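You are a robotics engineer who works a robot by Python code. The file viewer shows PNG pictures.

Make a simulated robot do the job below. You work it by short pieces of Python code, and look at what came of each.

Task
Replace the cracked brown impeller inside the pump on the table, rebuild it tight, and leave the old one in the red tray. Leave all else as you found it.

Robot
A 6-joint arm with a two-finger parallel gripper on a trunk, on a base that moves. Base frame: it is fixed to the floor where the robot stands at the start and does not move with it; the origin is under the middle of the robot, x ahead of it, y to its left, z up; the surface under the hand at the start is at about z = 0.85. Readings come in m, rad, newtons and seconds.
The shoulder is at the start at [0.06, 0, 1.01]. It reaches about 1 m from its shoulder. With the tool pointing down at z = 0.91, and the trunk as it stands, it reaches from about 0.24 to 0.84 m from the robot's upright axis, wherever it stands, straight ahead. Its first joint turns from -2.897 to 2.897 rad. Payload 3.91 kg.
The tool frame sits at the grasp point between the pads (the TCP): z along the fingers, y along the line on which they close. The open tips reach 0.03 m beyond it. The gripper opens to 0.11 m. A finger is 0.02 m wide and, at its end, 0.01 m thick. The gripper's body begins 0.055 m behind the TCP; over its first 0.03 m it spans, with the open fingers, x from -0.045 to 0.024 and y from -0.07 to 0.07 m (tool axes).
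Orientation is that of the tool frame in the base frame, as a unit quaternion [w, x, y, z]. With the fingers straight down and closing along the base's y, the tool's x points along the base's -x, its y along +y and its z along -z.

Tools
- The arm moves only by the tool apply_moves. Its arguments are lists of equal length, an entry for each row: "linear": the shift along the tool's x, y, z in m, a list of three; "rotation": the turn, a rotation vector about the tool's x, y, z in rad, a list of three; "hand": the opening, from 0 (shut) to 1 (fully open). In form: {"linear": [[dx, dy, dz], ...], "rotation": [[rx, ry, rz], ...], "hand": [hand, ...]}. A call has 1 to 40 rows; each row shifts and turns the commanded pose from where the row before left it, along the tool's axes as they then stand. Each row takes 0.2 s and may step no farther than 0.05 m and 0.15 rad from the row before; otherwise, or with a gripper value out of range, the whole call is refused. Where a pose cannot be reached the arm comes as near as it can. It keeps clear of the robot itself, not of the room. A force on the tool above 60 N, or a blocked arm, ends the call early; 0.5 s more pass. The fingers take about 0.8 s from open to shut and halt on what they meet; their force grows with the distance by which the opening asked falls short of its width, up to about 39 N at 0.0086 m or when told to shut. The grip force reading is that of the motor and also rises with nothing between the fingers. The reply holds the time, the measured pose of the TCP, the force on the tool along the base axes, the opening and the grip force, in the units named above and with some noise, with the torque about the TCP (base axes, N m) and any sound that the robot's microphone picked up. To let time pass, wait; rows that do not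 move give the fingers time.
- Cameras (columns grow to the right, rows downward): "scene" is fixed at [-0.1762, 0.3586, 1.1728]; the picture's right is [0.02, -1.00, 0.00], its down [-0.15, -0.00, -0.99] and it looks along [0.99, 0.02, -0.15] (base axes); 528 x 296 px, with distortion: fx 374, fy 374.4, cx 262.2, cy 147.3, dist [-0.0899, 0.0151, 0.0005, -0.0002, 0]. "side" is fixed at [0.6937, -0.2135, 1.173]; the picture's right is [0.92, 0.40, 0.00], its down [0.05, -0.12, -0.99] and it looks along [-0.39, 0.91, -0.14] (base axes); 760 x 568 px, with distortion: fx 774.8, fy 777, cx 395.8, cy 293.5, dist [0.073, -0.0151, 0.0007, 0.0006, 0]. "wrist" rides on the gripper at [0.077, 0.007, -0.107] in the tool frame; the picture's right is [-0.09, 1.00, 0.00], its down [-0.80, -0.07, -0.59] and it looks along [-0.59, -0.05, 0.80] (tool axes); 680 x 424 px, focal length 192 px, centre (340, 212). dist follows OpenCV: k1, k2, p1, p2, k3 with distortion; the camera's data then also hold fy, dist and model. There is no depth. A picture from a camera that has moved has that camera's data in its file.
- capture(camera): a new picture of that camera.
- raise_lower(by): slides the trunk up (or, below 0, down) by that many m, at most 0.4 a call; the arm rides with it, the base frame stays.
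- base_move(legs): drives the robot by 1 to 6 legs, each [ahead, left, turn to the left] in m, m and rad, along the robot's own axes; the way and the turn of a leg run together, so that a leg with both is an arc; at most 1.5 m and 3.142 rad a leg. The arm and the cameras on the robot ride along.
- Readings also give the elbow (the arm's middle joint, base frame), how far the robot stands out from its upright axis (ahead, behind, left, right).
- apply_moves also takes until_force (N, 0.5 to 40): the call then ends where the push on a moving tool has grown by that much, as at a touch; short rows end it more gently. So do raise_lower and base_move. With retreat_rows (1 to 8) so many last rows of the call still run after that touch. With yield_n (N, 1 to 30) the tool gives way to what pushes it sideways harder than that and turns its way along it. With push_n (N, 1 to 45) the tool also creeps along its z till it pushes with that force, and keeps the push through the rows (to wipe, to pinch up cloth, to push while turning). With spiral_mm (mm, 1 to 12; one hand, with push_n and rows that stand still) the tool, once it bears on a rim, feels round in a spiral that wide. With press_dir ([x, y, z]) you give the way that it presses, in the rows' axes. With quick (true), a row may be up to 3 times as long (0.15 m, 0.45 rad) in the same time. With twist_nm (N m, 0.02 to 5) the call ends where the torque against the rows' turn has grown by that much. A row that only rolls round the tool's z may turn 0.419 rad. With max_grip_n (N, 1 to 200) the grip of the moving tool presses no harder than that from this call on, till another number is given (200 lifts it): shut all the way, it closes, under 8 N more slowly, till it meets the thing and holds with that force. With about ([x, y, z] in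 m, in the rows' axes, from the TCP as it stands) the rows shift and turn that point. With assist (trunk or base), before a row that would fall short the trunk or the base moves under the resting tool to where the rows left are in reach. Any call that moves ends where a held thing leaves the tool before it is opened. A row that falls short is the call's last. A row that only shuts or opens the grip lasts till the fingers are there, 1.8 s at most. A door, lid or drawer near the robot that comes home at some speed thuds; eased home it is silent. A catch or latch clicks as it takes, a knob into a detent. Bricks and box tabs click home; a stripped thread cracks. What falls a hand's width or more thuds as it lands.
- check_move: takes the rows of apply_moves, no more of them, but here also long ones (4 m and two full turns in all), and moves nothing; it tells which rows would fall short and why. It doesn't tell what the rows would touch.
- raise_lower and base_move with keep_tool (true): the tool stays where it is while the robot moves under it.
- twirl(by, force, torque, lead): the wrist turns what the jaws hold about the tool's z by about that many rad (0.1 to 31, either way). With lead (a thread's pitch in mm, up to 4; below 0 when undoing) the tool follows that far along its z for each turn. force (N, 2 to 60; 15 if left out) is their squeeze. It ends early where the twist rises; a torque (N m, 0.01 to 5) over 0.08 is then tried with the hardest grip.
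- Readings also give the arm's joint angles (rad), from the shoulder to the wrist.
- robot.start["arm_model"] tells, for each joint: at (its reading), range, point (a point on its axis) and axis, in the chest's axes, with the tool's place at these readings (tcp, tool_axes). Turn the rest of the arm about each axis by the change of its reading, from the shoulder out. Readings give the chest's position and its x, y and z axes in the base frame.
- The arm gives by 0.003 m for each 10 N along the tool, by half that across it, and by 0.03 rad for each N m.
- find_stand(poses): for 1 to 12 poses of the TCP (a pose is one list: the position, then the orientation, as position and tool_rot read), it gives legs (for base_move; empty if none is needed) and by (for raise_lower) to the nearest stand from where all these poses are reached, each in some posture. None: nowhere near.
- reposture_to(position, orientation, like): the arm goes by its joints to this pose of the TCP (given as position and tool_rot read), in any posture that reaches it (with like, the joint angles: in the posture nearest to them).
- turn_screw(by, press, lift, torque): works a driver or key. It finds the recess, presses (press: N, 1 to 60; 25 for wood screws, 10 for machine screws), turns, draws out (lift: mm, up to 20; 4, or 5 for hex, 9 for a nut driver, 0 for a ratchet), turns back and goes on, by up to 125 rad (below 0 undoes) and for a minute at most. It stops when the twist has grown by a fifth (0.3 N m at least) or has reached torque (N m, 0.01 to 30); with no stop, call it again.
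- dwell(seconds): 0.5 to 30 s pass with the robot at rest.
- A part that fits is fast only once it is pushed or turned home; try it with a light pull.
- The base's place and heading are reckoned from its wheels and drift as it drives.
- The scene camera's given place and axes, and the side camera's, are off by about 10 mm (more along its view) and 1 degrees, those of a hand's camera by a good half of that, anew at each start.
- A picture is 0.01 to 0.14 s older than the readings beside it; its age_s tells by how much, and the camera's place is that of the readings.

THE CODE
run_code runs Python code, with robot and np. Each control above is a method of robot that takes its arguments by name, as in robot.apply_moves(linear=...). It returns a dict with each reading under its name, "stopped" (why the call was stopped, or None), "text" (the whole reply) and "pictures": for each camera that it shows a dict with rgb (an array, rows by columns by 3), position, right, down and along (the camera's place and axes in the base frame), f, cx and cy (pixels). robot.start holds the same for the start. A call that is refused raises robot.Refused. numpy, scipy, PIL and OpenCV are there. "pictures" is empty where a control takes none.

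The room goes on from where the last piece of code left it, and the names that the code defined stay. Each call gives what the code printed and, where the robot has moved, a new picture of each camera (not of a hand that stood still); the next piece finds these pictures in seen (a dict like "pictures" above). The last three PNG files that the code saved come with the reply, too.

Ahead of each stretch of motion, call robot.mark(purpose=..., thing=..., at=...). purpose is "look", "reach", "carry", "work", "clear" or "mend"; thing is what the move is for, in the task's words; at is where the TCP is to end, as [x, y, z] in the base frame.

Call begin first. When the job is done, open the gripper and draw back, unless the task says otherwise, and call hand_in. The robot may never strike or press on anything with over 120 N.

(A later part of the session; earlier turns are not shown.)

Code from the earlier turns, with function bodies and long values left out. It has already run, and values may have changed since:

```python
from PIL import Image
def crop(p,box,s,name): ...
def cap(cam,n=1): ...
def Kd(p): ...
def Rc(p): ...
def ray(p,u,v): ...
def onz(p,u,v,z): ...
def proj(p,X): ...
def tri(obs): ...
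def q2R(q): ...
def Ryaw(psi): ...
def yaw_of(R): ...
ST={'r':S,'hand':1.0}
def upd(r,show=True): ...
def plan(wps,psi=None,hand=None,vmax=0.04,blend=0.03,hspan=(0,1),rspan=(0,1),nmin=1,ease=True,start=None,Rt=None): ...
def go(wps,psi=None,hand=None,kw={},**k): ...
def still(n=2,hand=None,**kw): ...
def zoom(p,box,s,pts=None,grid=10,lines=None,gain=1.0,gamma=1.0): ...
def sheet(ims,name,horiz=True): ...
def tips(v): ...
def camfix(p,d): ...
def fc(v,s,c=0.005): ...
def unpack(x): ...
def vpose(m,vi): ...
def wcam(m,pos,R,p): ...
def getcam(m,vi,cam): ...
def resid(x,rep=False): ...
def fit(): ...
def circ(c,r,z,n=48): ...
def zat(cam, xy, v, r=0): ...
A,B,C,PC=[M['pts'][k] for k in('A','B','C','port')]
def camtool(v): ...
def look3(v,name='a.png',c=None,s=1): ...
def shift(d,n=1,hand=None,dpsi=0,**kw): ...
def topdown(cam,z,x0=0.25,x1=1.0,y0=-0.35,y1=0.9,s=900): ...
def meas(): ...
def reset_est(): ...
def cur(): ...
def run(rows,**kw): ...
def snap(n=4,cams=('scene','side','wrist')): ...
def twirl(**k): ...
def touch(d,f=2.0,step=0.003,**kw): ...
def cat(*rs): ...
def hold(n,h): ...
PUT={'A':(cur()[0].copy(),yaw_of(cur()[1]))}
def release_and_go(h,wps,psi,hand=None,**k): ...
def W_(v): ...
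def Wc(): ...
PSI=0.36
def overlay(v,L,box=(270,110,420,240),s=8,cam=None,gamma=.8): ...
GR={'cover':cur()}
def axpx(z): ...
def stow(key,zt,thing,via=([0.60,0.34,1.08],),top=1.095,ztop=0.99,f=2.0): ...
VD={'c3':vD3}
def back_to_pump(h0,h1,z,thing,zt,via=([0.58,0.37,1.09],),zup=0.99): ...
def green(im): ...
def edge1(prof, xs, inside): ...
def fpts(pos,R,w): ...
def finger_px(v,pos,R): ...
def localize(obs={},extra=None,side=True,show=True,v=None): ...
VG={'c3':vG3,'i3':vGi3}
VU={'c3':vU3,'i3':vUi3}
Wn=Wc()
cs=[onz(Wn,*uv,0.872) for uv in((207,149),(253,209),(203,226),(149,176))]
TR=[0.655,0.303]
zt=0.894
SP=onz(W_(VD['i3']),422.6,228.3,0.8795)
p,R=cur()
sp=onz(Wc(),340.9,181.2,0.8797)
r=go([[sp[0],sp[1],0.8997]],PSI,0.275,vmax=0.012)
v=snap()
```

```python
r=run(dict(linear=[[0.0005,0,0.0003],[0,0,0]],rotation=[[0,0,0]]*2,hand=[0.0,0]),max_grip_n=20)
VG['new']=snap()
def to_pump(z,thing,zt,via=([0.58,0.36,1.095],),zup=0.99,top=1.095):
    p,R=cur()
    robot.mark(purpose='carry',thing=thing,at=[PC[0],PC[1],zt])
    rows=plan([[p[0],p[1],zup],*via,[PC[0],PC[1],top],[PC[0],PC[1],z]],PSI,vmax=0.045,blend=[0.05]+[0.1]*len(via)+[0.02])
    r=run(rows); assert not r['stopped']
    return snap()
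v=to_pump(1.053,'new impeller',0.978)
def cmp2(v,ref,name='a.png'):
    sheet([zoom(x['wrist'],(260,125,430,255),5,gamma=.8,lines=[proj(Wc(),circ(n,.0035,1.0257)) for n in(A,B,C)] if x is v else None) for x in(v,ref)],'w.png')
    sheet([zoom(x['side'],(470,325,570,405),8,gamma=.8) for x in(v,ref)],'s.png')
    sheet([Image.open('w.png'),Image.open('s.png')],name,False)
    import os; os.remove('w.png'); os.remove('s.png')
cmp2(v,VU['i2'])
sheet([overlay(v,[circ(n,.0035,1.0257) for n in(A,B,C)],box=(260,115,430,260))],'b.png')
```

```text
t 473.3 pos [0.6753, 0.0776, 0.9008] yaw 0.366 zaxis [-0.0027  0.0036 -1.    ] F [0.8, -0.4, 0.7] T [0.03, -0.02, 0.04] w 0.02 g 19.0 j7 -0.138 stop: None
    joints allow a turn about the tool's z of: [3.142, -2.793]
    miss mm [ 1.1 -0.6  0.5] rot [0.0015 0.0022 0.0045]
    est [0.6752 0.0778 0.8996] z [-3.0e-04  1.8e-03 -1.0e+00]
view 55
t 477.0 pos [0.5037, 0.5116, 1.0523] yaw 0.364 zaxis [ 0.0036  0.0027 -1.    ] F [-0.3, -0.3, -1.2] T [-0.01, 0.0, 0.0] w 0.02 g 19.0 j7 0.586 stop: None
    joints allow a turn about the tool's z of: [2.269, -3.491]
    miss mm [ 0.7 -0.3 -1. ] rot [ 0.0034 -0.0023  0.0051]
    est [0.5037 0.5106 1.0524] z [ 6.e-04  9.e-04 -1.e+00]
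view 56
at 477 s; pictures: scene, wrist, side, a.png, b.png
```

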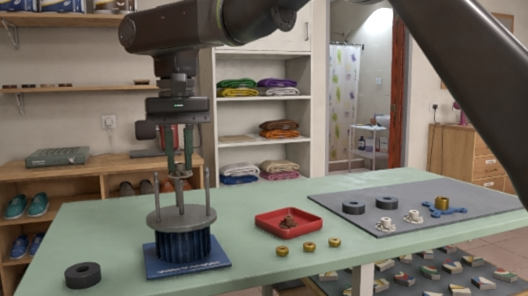

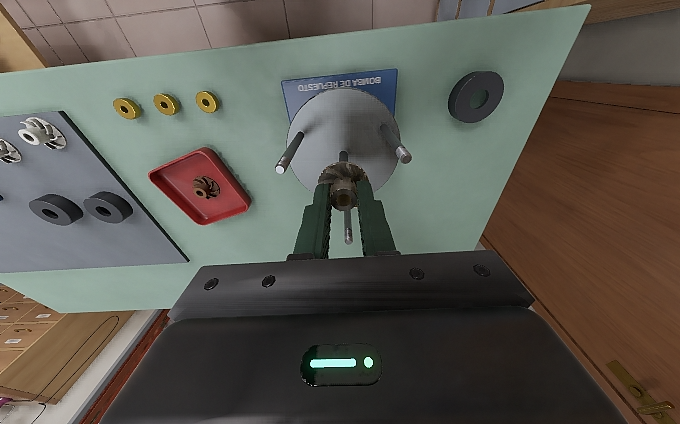

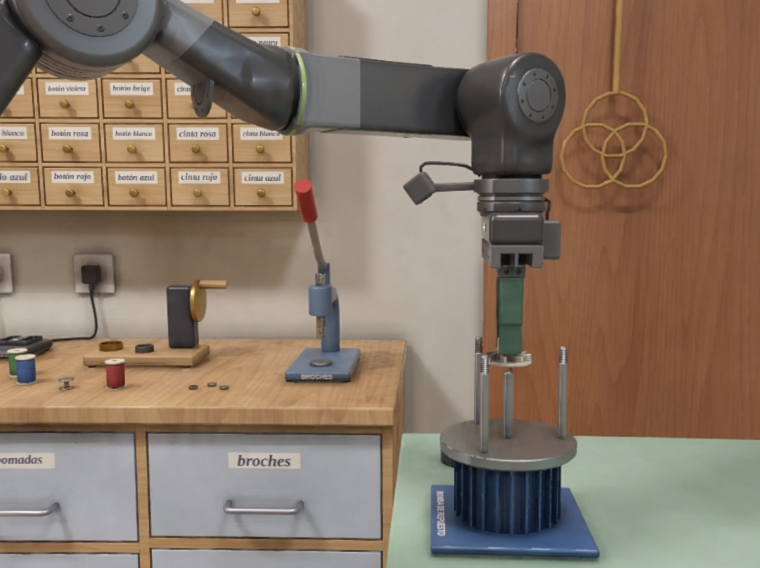

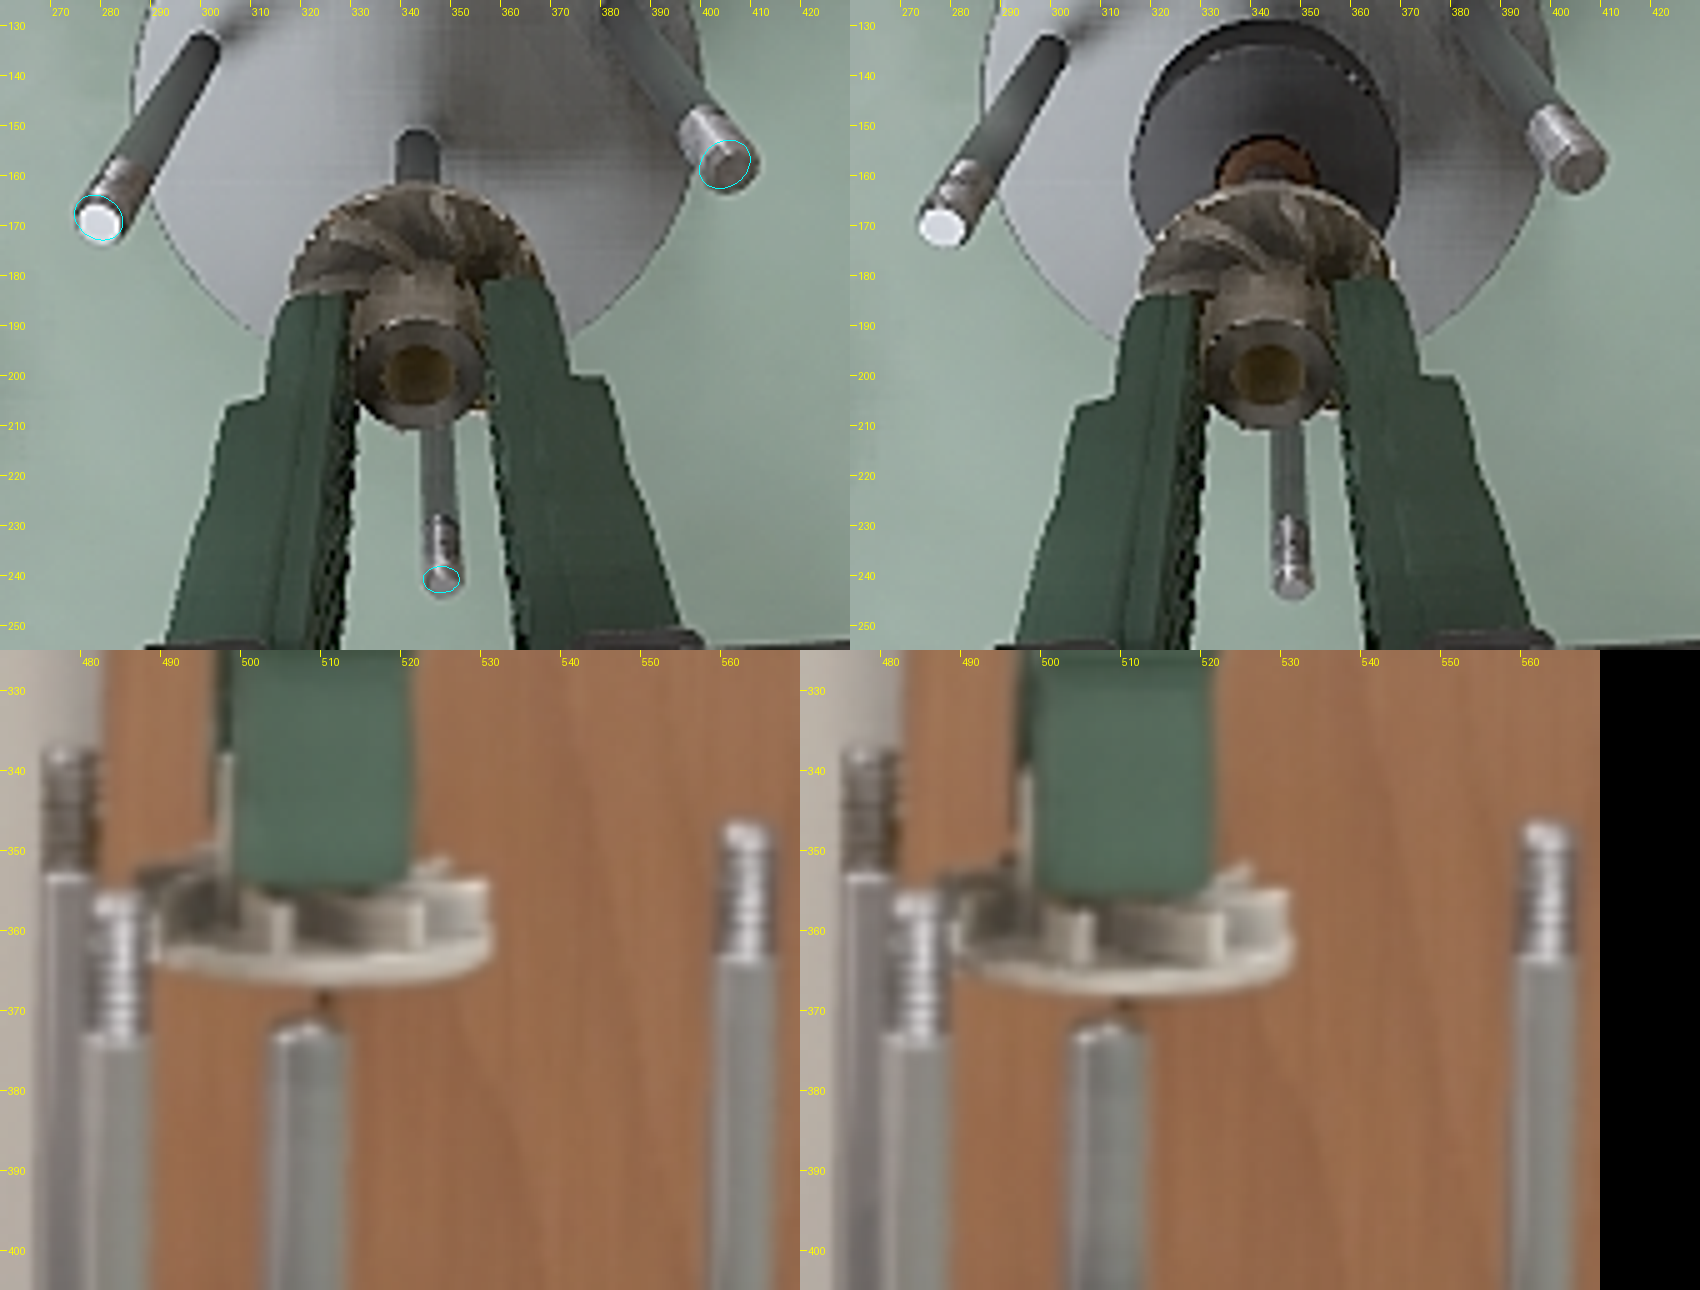

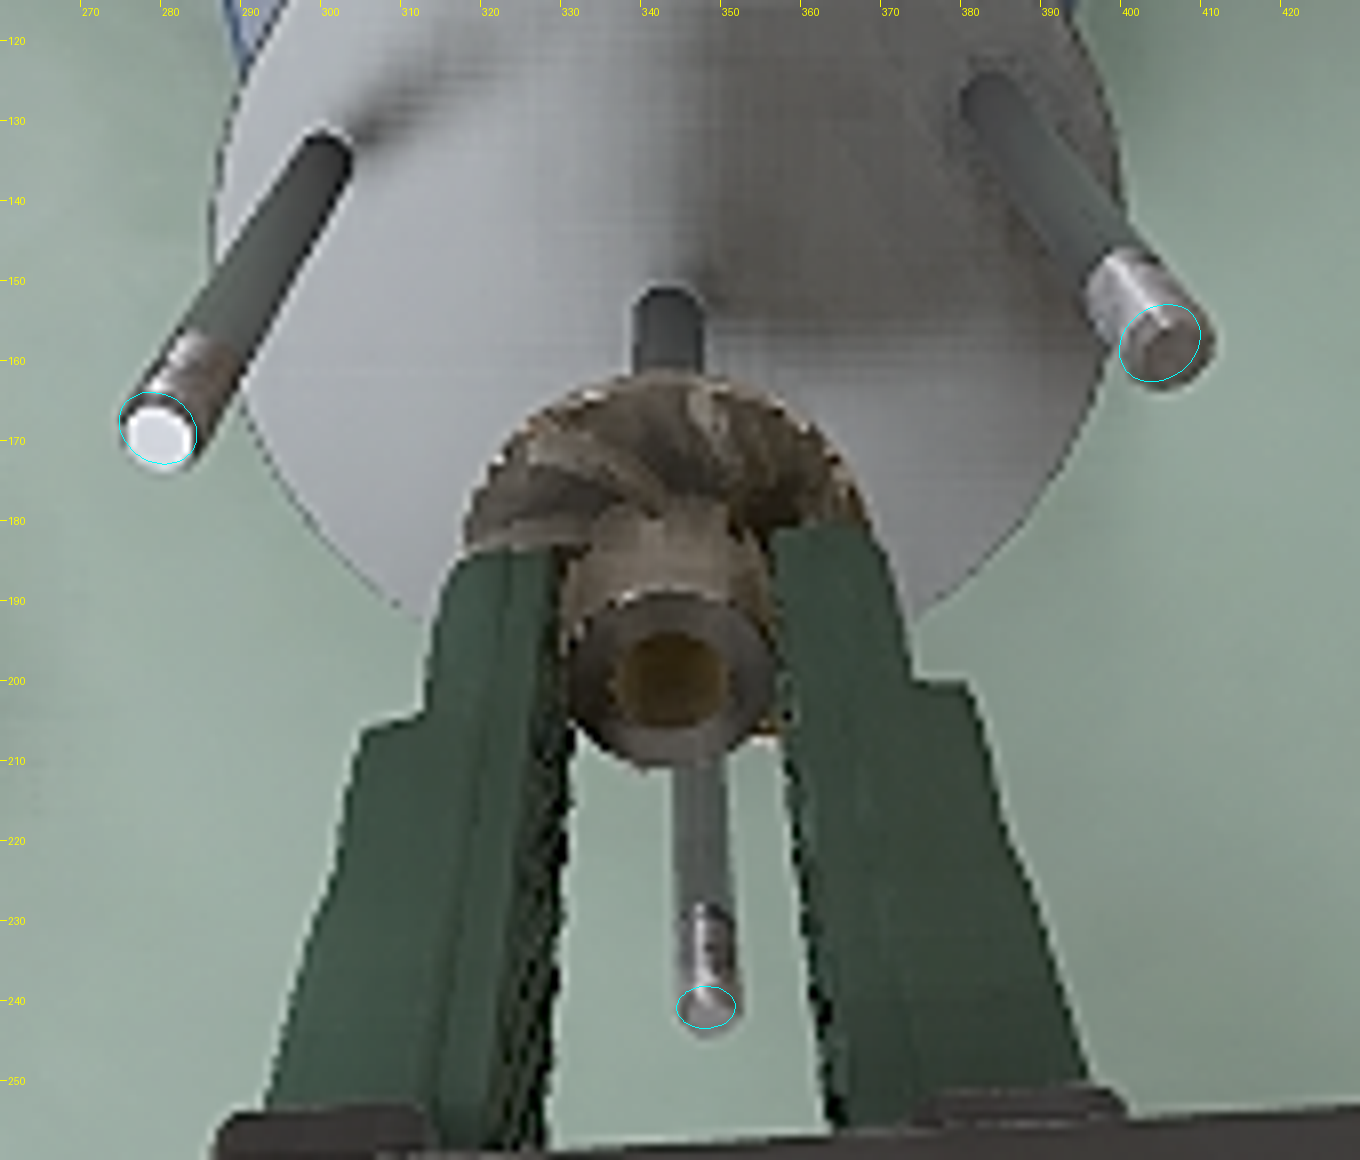

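```python
ST['est']=localize(dict(A=(279.9,169.5),B=(406.1,158.3),C=(348.6,241.3)))
r=shift([0,0,-0.080],n=20,until_force=4)
v=snap(); look3(v); print(localize()[0])
```

```text
loc shift mm [-0.2 -0.5 -0.3] rot [ 0.0003 -0.0009 -0.0009] res [ 0.4 -0.3 -0.5  0.2  0.1  0.   0.1  0.4] -> [0.5035 0.5101 1.0521]
t 481.6 pos [0.5037, 0.5112, 0.9778] yaw 0.364 zaxis [ 0.0036  0.0027 -1.    ] F [0.2, -1.2, 0.1] T [-0.02, 0.02, 0.02] w 0.02 g 19.6 j7 0.586 stop: stopped in row 20: the force on the tool changed by as much as was asked; the commanded pose now lies on the row's line, as far along as the tool got
    joints allow a turn about the tool's z of: [2.269, -3.491] | stopped in row 20: the force on the tool changed by as much as was asked; the commanded pose now lies on the row's line, as far along as the tool got
    est [0.5039 0.5112 0.9777] z [ 0.0025  0.0033 -1.    ]
view 57
loc shift mm [-1.2 -0.2  0.2] rot [-0.      0.0001 -0.0001] res [0. 0.] -> [0.5027 0.511  0.9779]
[0.50266986 0.51098003 0.97793746]
at 482 s; pictures: scene, wrist, side, a.png
```

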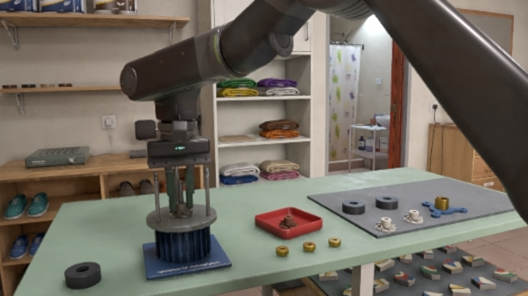

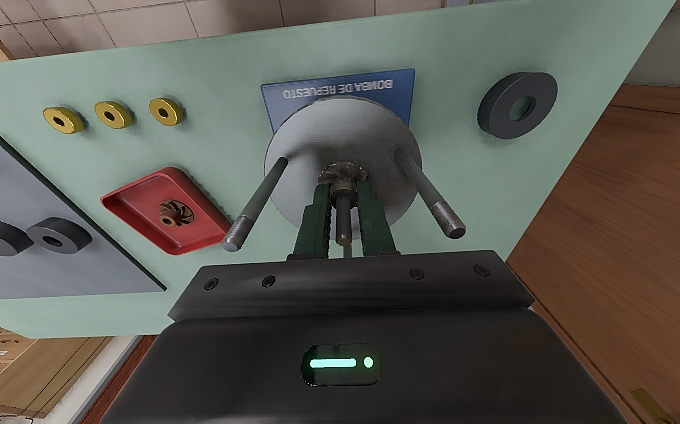

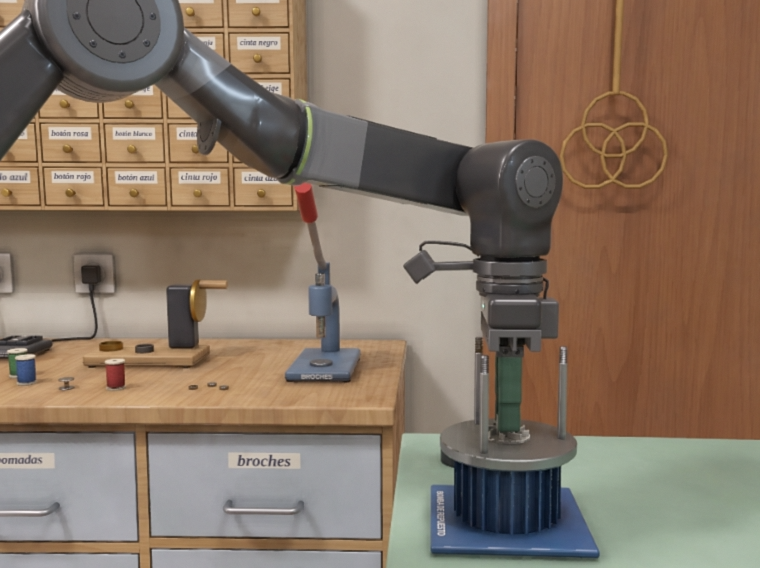

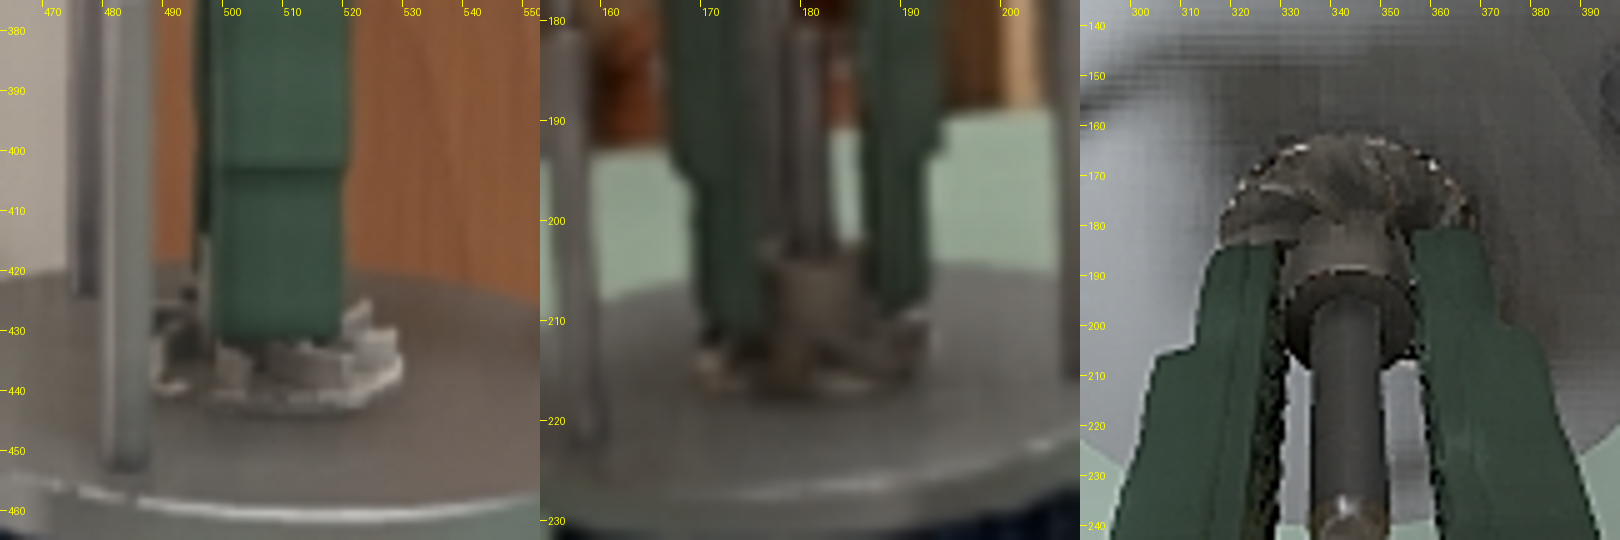

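```python
ST['est']=localize(show=False)
def fetch(key,h0,h1,thing,via=([0.58,0.37,1.085],),ztop=0.99,dz=0.03,top=1.085):
    p,R=cur(); s=PUT[key][0]
    robot.mark(purpose='reach',thing=thing,at=s.round(4).tolist())
    r=release_and_go(h0,[[p[0],p[1],top],*via,[s[0],s[1],ztop],[s[0],s[1],s[2]+dz]],PSI,hand=h1,vmax=0.047,blend=[0.02]+[0.1]*len(via)+[0.045],hspan=(0.25,0.75))
    assert not r['stopped']; return snap()
v=fetch('c1',0.28,0.62,'lowest stage casing',via=(),ztop=1.085)
s=PUT['c1'][0]
sheet([overlay(v,[circ(s,.0287,0.871),circ(s,.0113,0.871)],box=(290,130,400,230),s=10)],'a.png')
sheet([zoom(x['side'],(470,355,570,460),7,gamma=.8) for x in(v,VD['c1'])],'b.png')
```

```text
t 485.2 pos [0.41, 0.6649, 0.9168] yaw 0.354 zaxis [-2.e-03 -4.e-04 -1.e+00] F [0.0, 0.2, 0.5] T [-0.01, -0.04, 0.0] w 0.0678 g 0.1 j7 0.819 stop: None
    joints allow a turn about the tool's z of: [2.094, -3.84]
    miss mm [ 2.5 -0.4 -0.5] rot [ 0.0008  0.0001 -0.0052]
    est [0.4098 0.6645 0.9167] z [-0.e+00  4.e-04 -1.e+00]
view 58
at 485 s; pictures: scene, wrist, side, a.png, b.png
```

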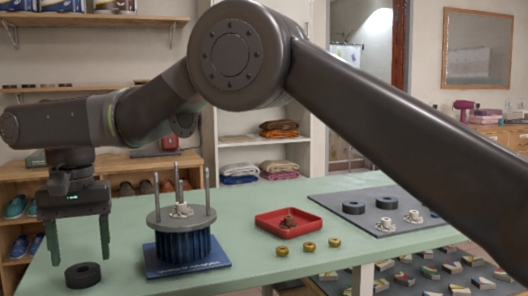

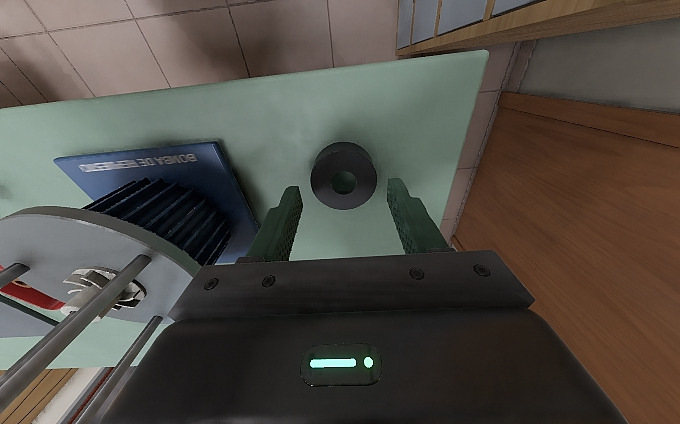

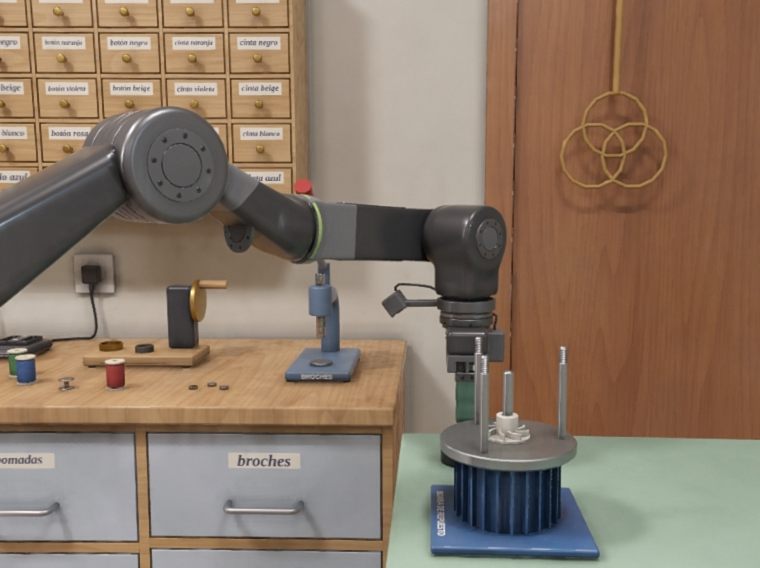

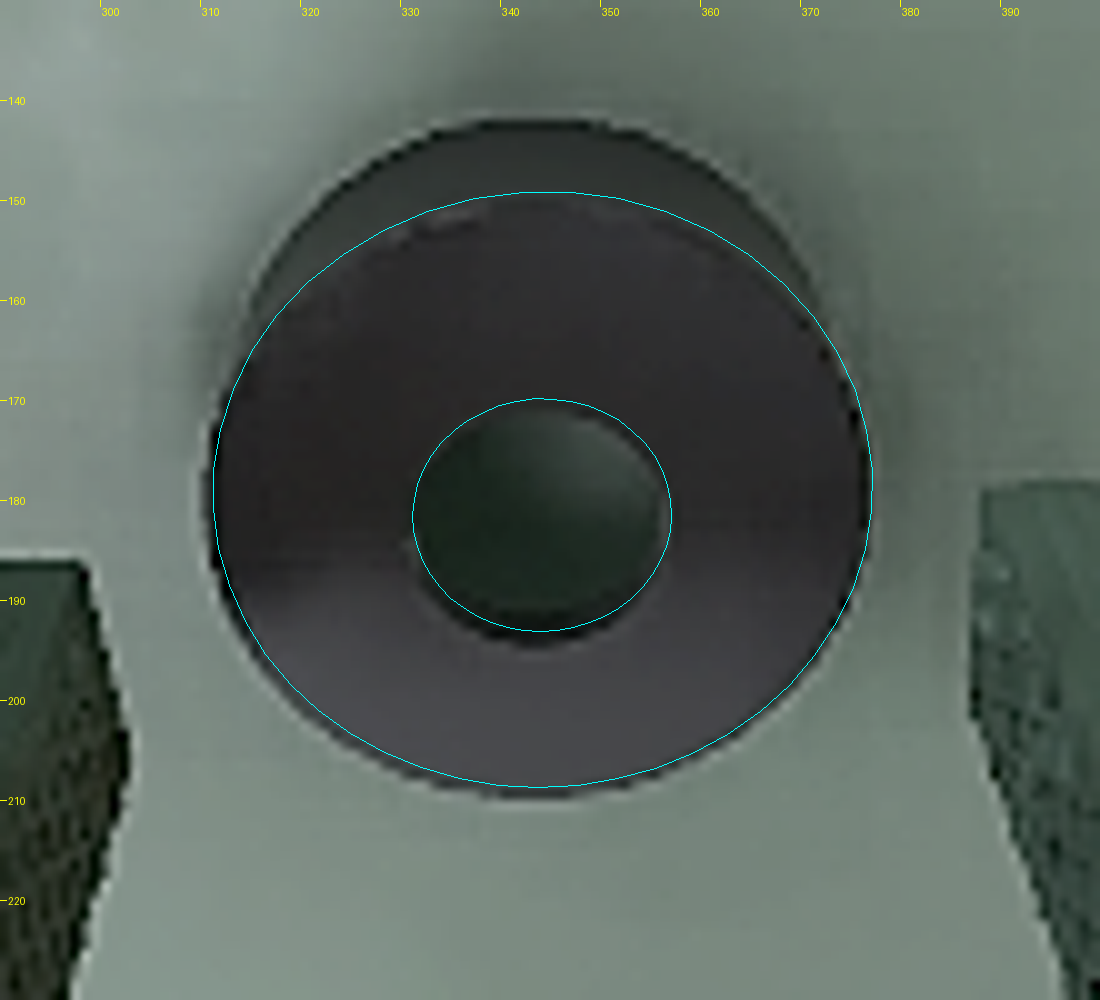

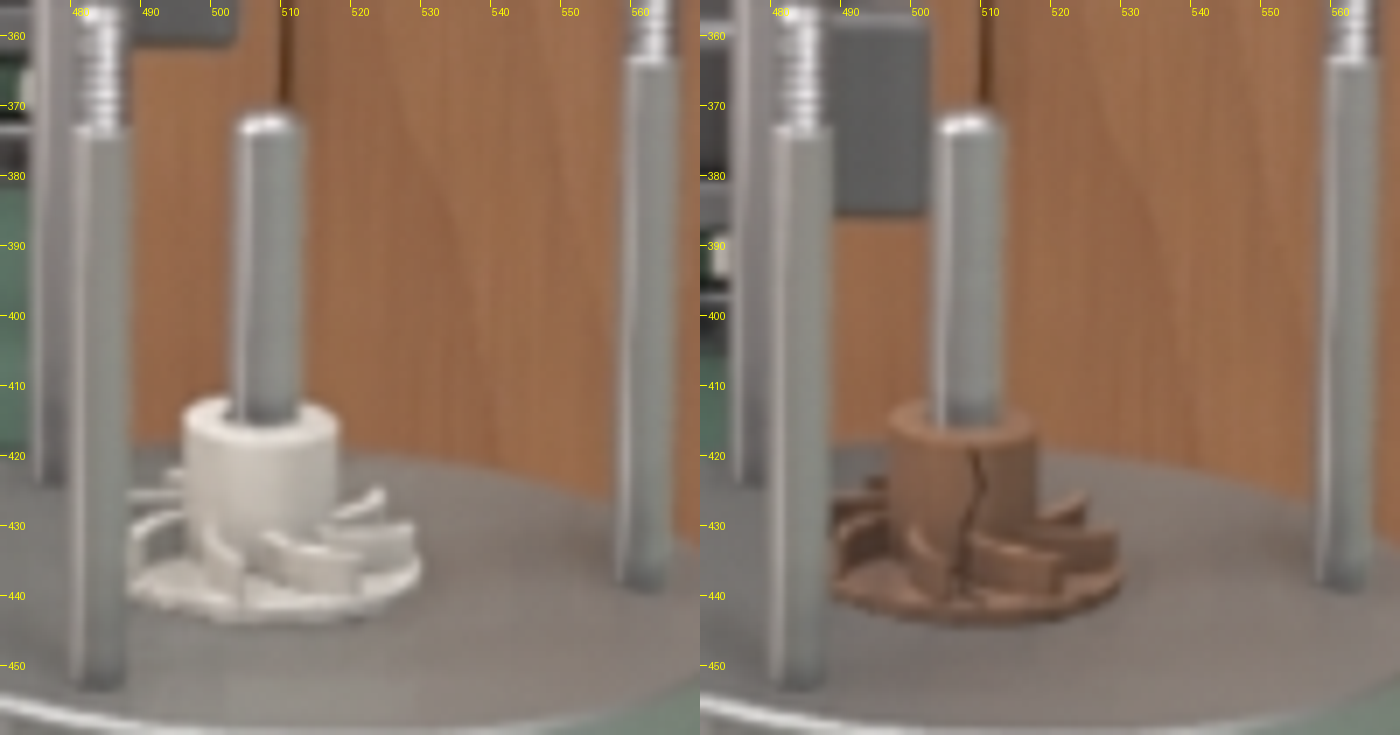

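```python
def adj(s,z,du,dv):
    u,w=proj(Wc(),[s[0],s[1],z])[0]; return onz(Wc(),u+du,w+dv,z)
c=adj(PUT['c1'][0],0.871,-0.5,1.1)
r=go([[c[0],c[1],0.887]],PSI,0.59,vmax=0.012)
v=snap()
def cmpw(v,ref,name='a.png',box=(295,145,395,245),s=8,gamma=.8): sheet([zoom(x['wrist'],box,s,gamma=gamma) for x in(v,ref)],name)
cmpw(v,VD['c1'])
```

```text
t 486.3 pos [0.4076, 0.666, 0.8872] yaw 0.354 zaxis [-2.e-03 -4.e-04 -1.e+00] F [0.1, 0.4, 0.6] T [0.0, -0.02, 0.0] w 0.0652 g 0.1 j7 0.819 stop: None
    joints allow a turn about the tool's z of: [2.094, -3.84]
    miss mm [-0.7  0.7 -0.1] rot [-0.0011  0.0023 -0.0056]
    est [0.4089 0.665  0.887 ] z [-8.e-04 -4.e-04 -1.e+00]
view 59
at 486 s; pictures: scene, wrist, side, a.png
```

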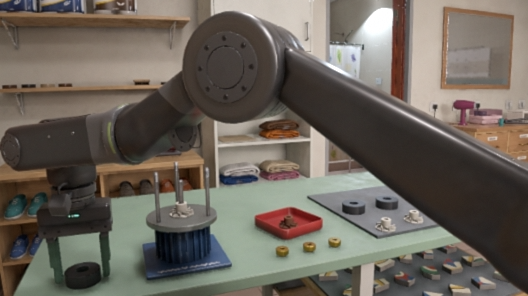

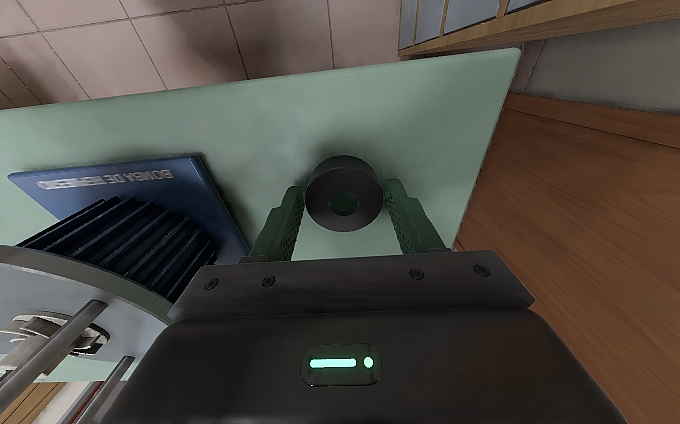

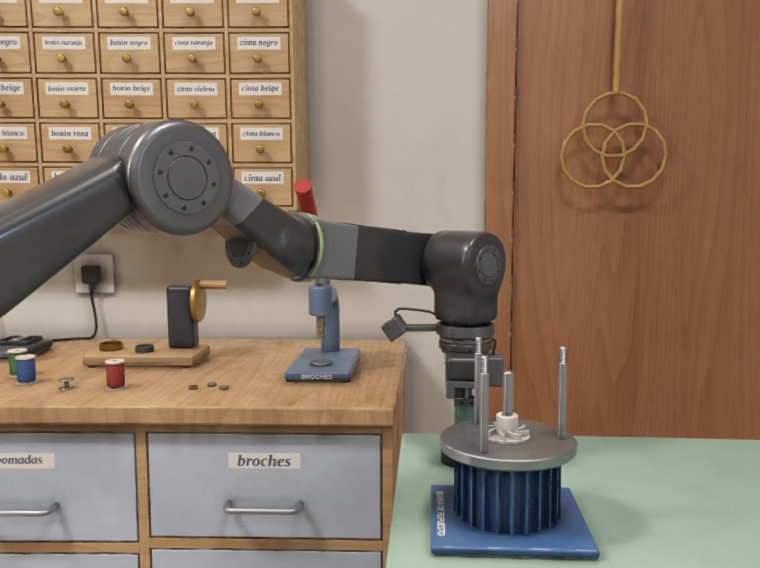

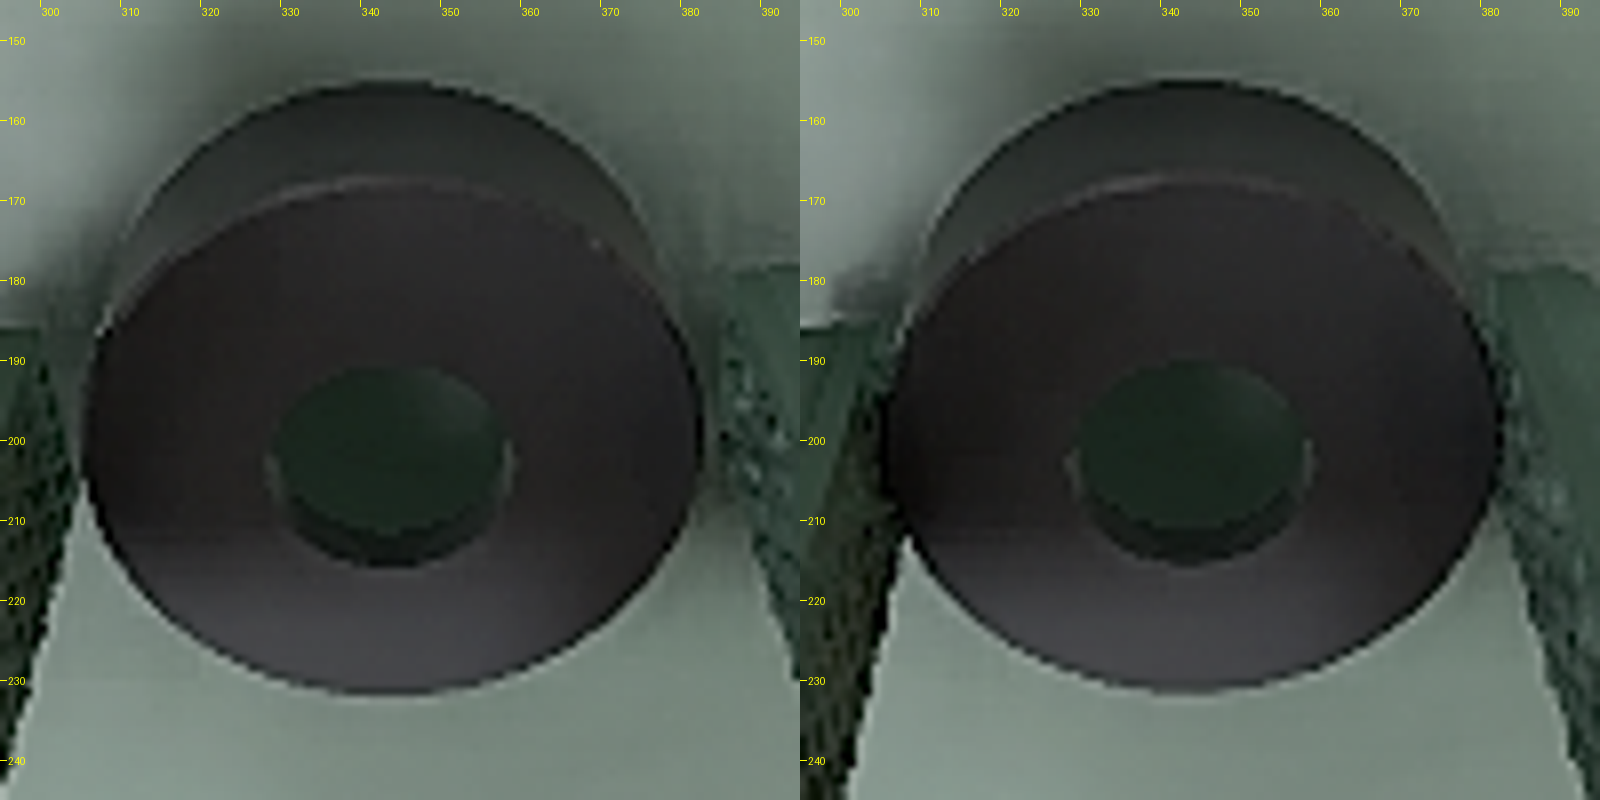

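```python
r=still(2,hand=0.0,max_grip_n=20)
v=to_pump(1.022,'lowest stage casing',0.9743,via=(),zup=1.095)
sheet([overlay(v,[circ(n,.0035,1.0257) for n in(A,B,C)]+[circ(PC,.0035,1.001)],box=(245,125,445,260))],'a.png')
sheet([zoom(x['side'],(470,355,570,460),7,gamma=.8) for x in(v,VU['c1'])],'b.png')
```

```text
t 488.1 pos [0.4096, 0.6638, 0.887] yaw 0.356 zaxis [ 0.0023 -0.0016 -1.    ] F [1.0, -0.8, 0.2] T [0.02, 0.0, -0.01] w 0.0576 g 18.8 j7 0.822 stop: None
    mean force: [-0.21, 0.07, -0.12] | joints allow a turn about the tool's z of: [2.094, -3.84]
    miss mm [ 0.7 -1.4 -0.3] rot [-0.001  -0.0047 -0.0029]
    est [0.4091 0.6646 0.8869] z [ 4.e-04 -6.e-04 -1.e+00]
t 489.9 pos [0.4146, 0.6536, 1.0776] yaw 0.356 zaxis [ 0.0046 -0.0032 -1.    ] F [0.6, 0.7, -0.6] T [0.0, 0.01, 0.03] w 0.0576 g 19.3 j7 0.805 stop: None
    out of reach, approached as far as the arm can: row 6 (row 6: joint 3 at its end (1 is at the shoulder); short by 0.01 m and 0.0 rad) | joints allow a turn about the tool's z of: [2.094, -3.665]
    miss mm [-88.3 142.7  55.2] rot [-0.0032 -0.0054 -0.0049]
    est [0.4443 0.6059 1.0588] z [ 1.3e-03 -8.0e-04 -1.0e+00]
view 60
at 490 s; pictures: scene, wrist, side, a.png, b.png
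```

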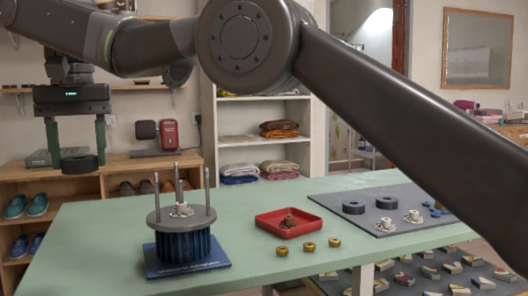

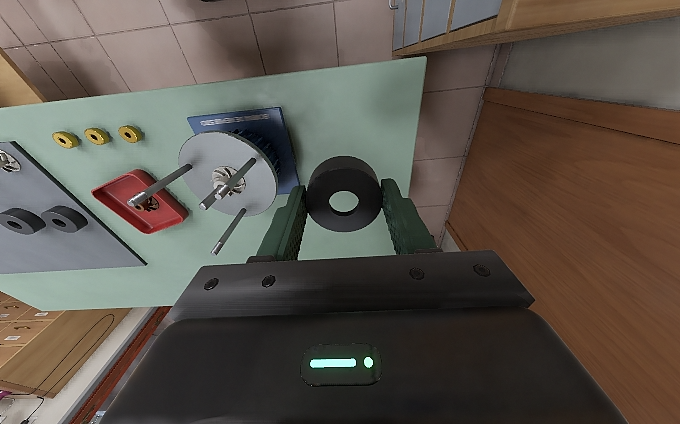

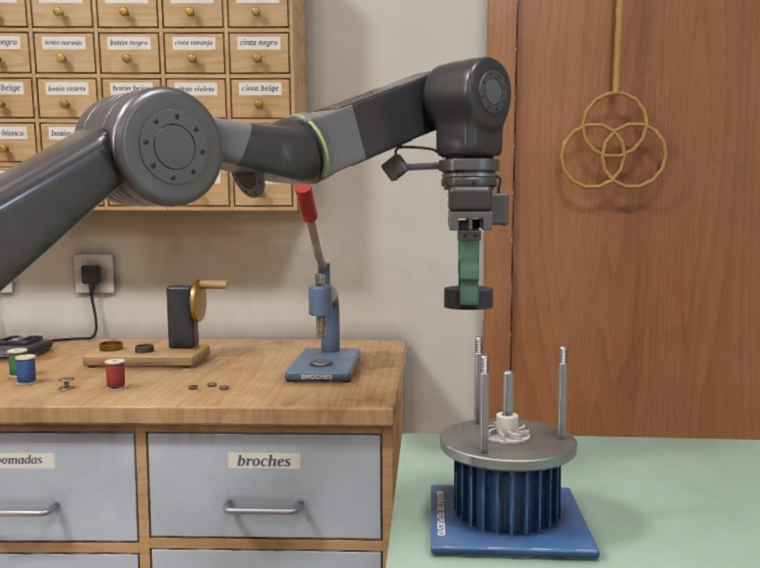

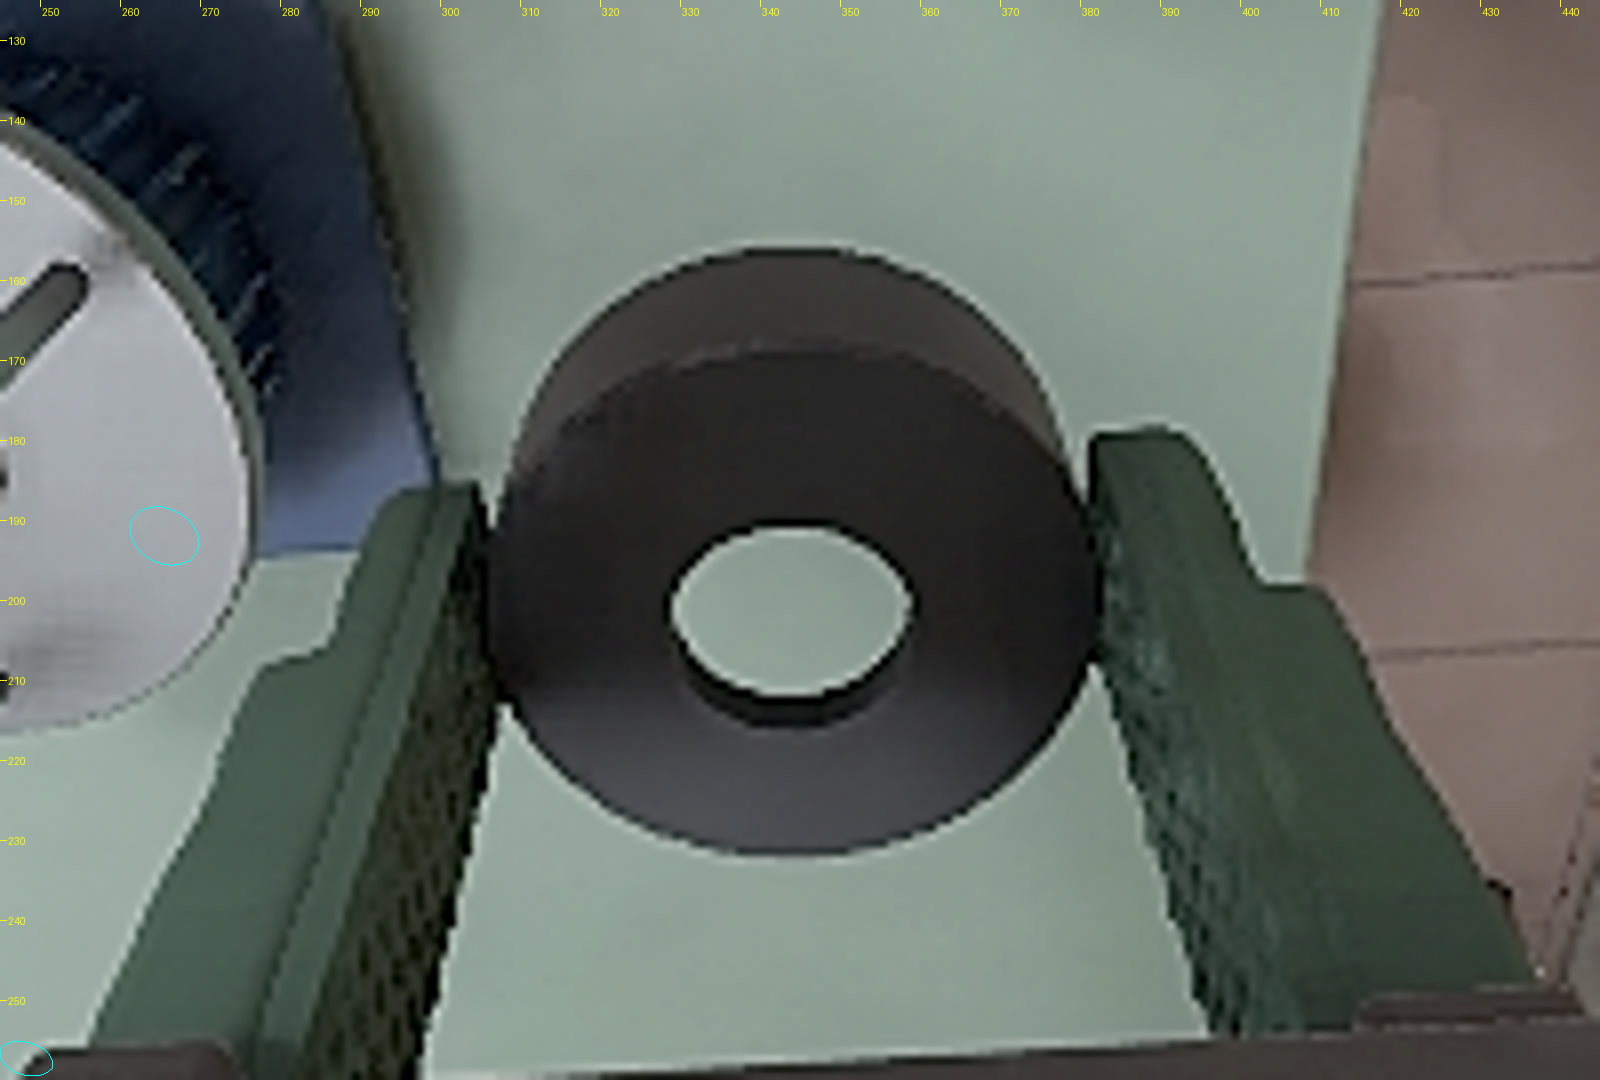

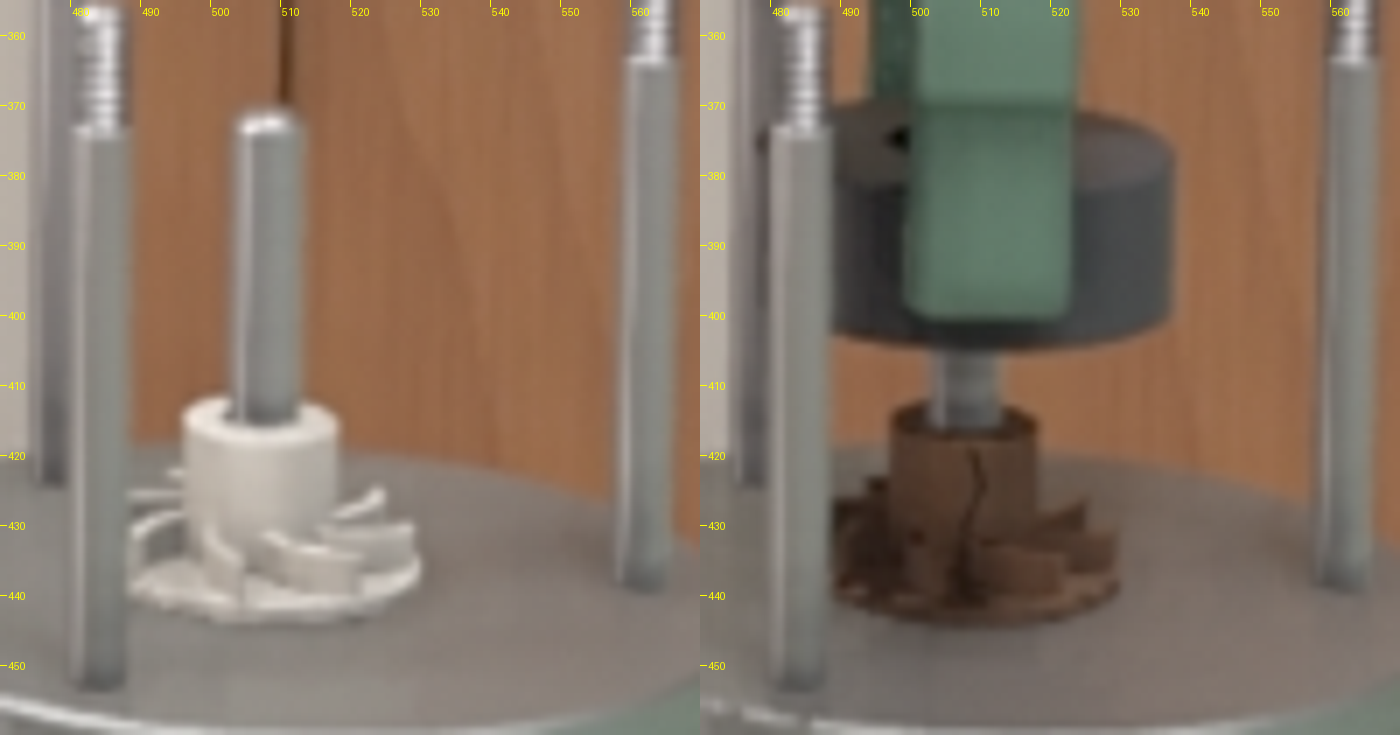

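```python
reset_est(); print(cur()[0], ST['r']['joint angles'], ST['r']['trunk travel left (down, up)'])
print(robot.check_move(**hold(1,0.0))['text'])
_run=run
def run(rows,**kw):
    ck=robot.check_move(**rows)['text']
    if 'every row' not in ck: raise RuntimeError(ck)
    r=_run(rows,**kw)
    if 'out of reach' in r['text']: reset_est(); raise RuntimeError('fell short')
    return r
robot.mark(purpose='carry',thing='lowest stage casing',at=[PC[0],PC[1],0.9743])
rows=plan([[PC[0],PC[1],1.082],[PC[0],PC[1],1.072]],PSI,vmax=0.04,blend=0.008)
print(robot.check_move(**rows)['text'])
```

```text
[0.41490258 0.65347833 1.07719992] [-1.161, 1.197, 0.0, 0.038, -0.005, 1.906, 0.805] [-0.425, 0.115]
every row is in reach
every row is in reach
at 490 s; pictures: scene, wrist, side
```

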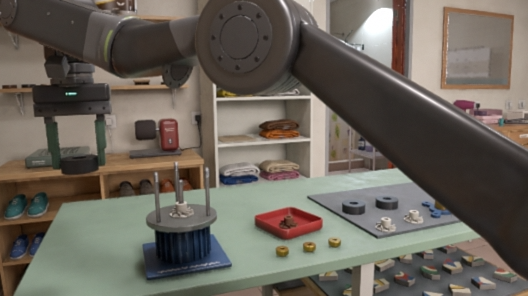

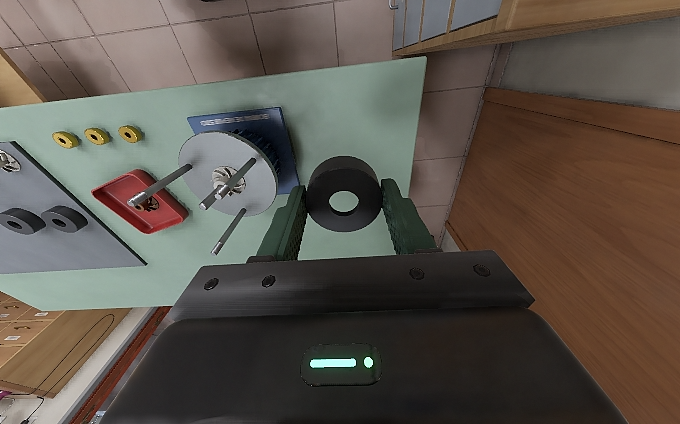

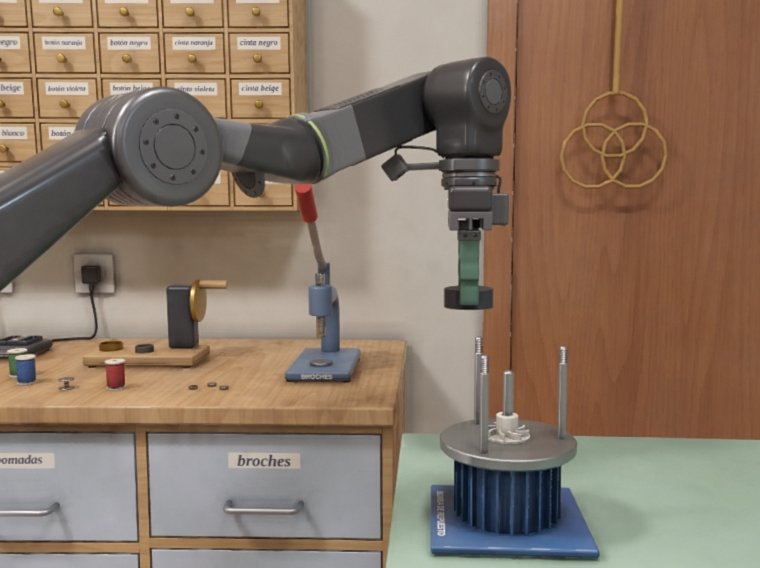

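```python
r=go([[0.45,0.60,1.086],[PC[0],PC[1],1.086],[PC[0],PC[1],1.048]],PSI,vmax=0.04,blend=[0.03,0.015])
v=snap()
sheet([overlay(v,[circ(n,.0035,1.0257) for n in(A,B,C)],box=(255,120,435,265))],'a.png')
```

```text
t 491.9 pos [0.5044, 0.5096, 1.0468] yaw 0.364 zaxis [-0.0027  0.0036 -1.    ] F [-0.8, 0.2, 0.3] T [0.0, 0.01, 0.0] w 0.0576 g 18.9 j7 0.586 stop: None
    joints allow a turn about the tool's z of: [2.269, -3.491]
    miss mm [ 1.6 -2.3 -1.7] rot [0.0039 0.0007 0.0042]
    est [0.5043 0.5092 1.0469] z [-3.0e-04  1.9e-03 -1.0e+00]
view 61
at 492 s; pictures: scene, wrist, side, a.png
```

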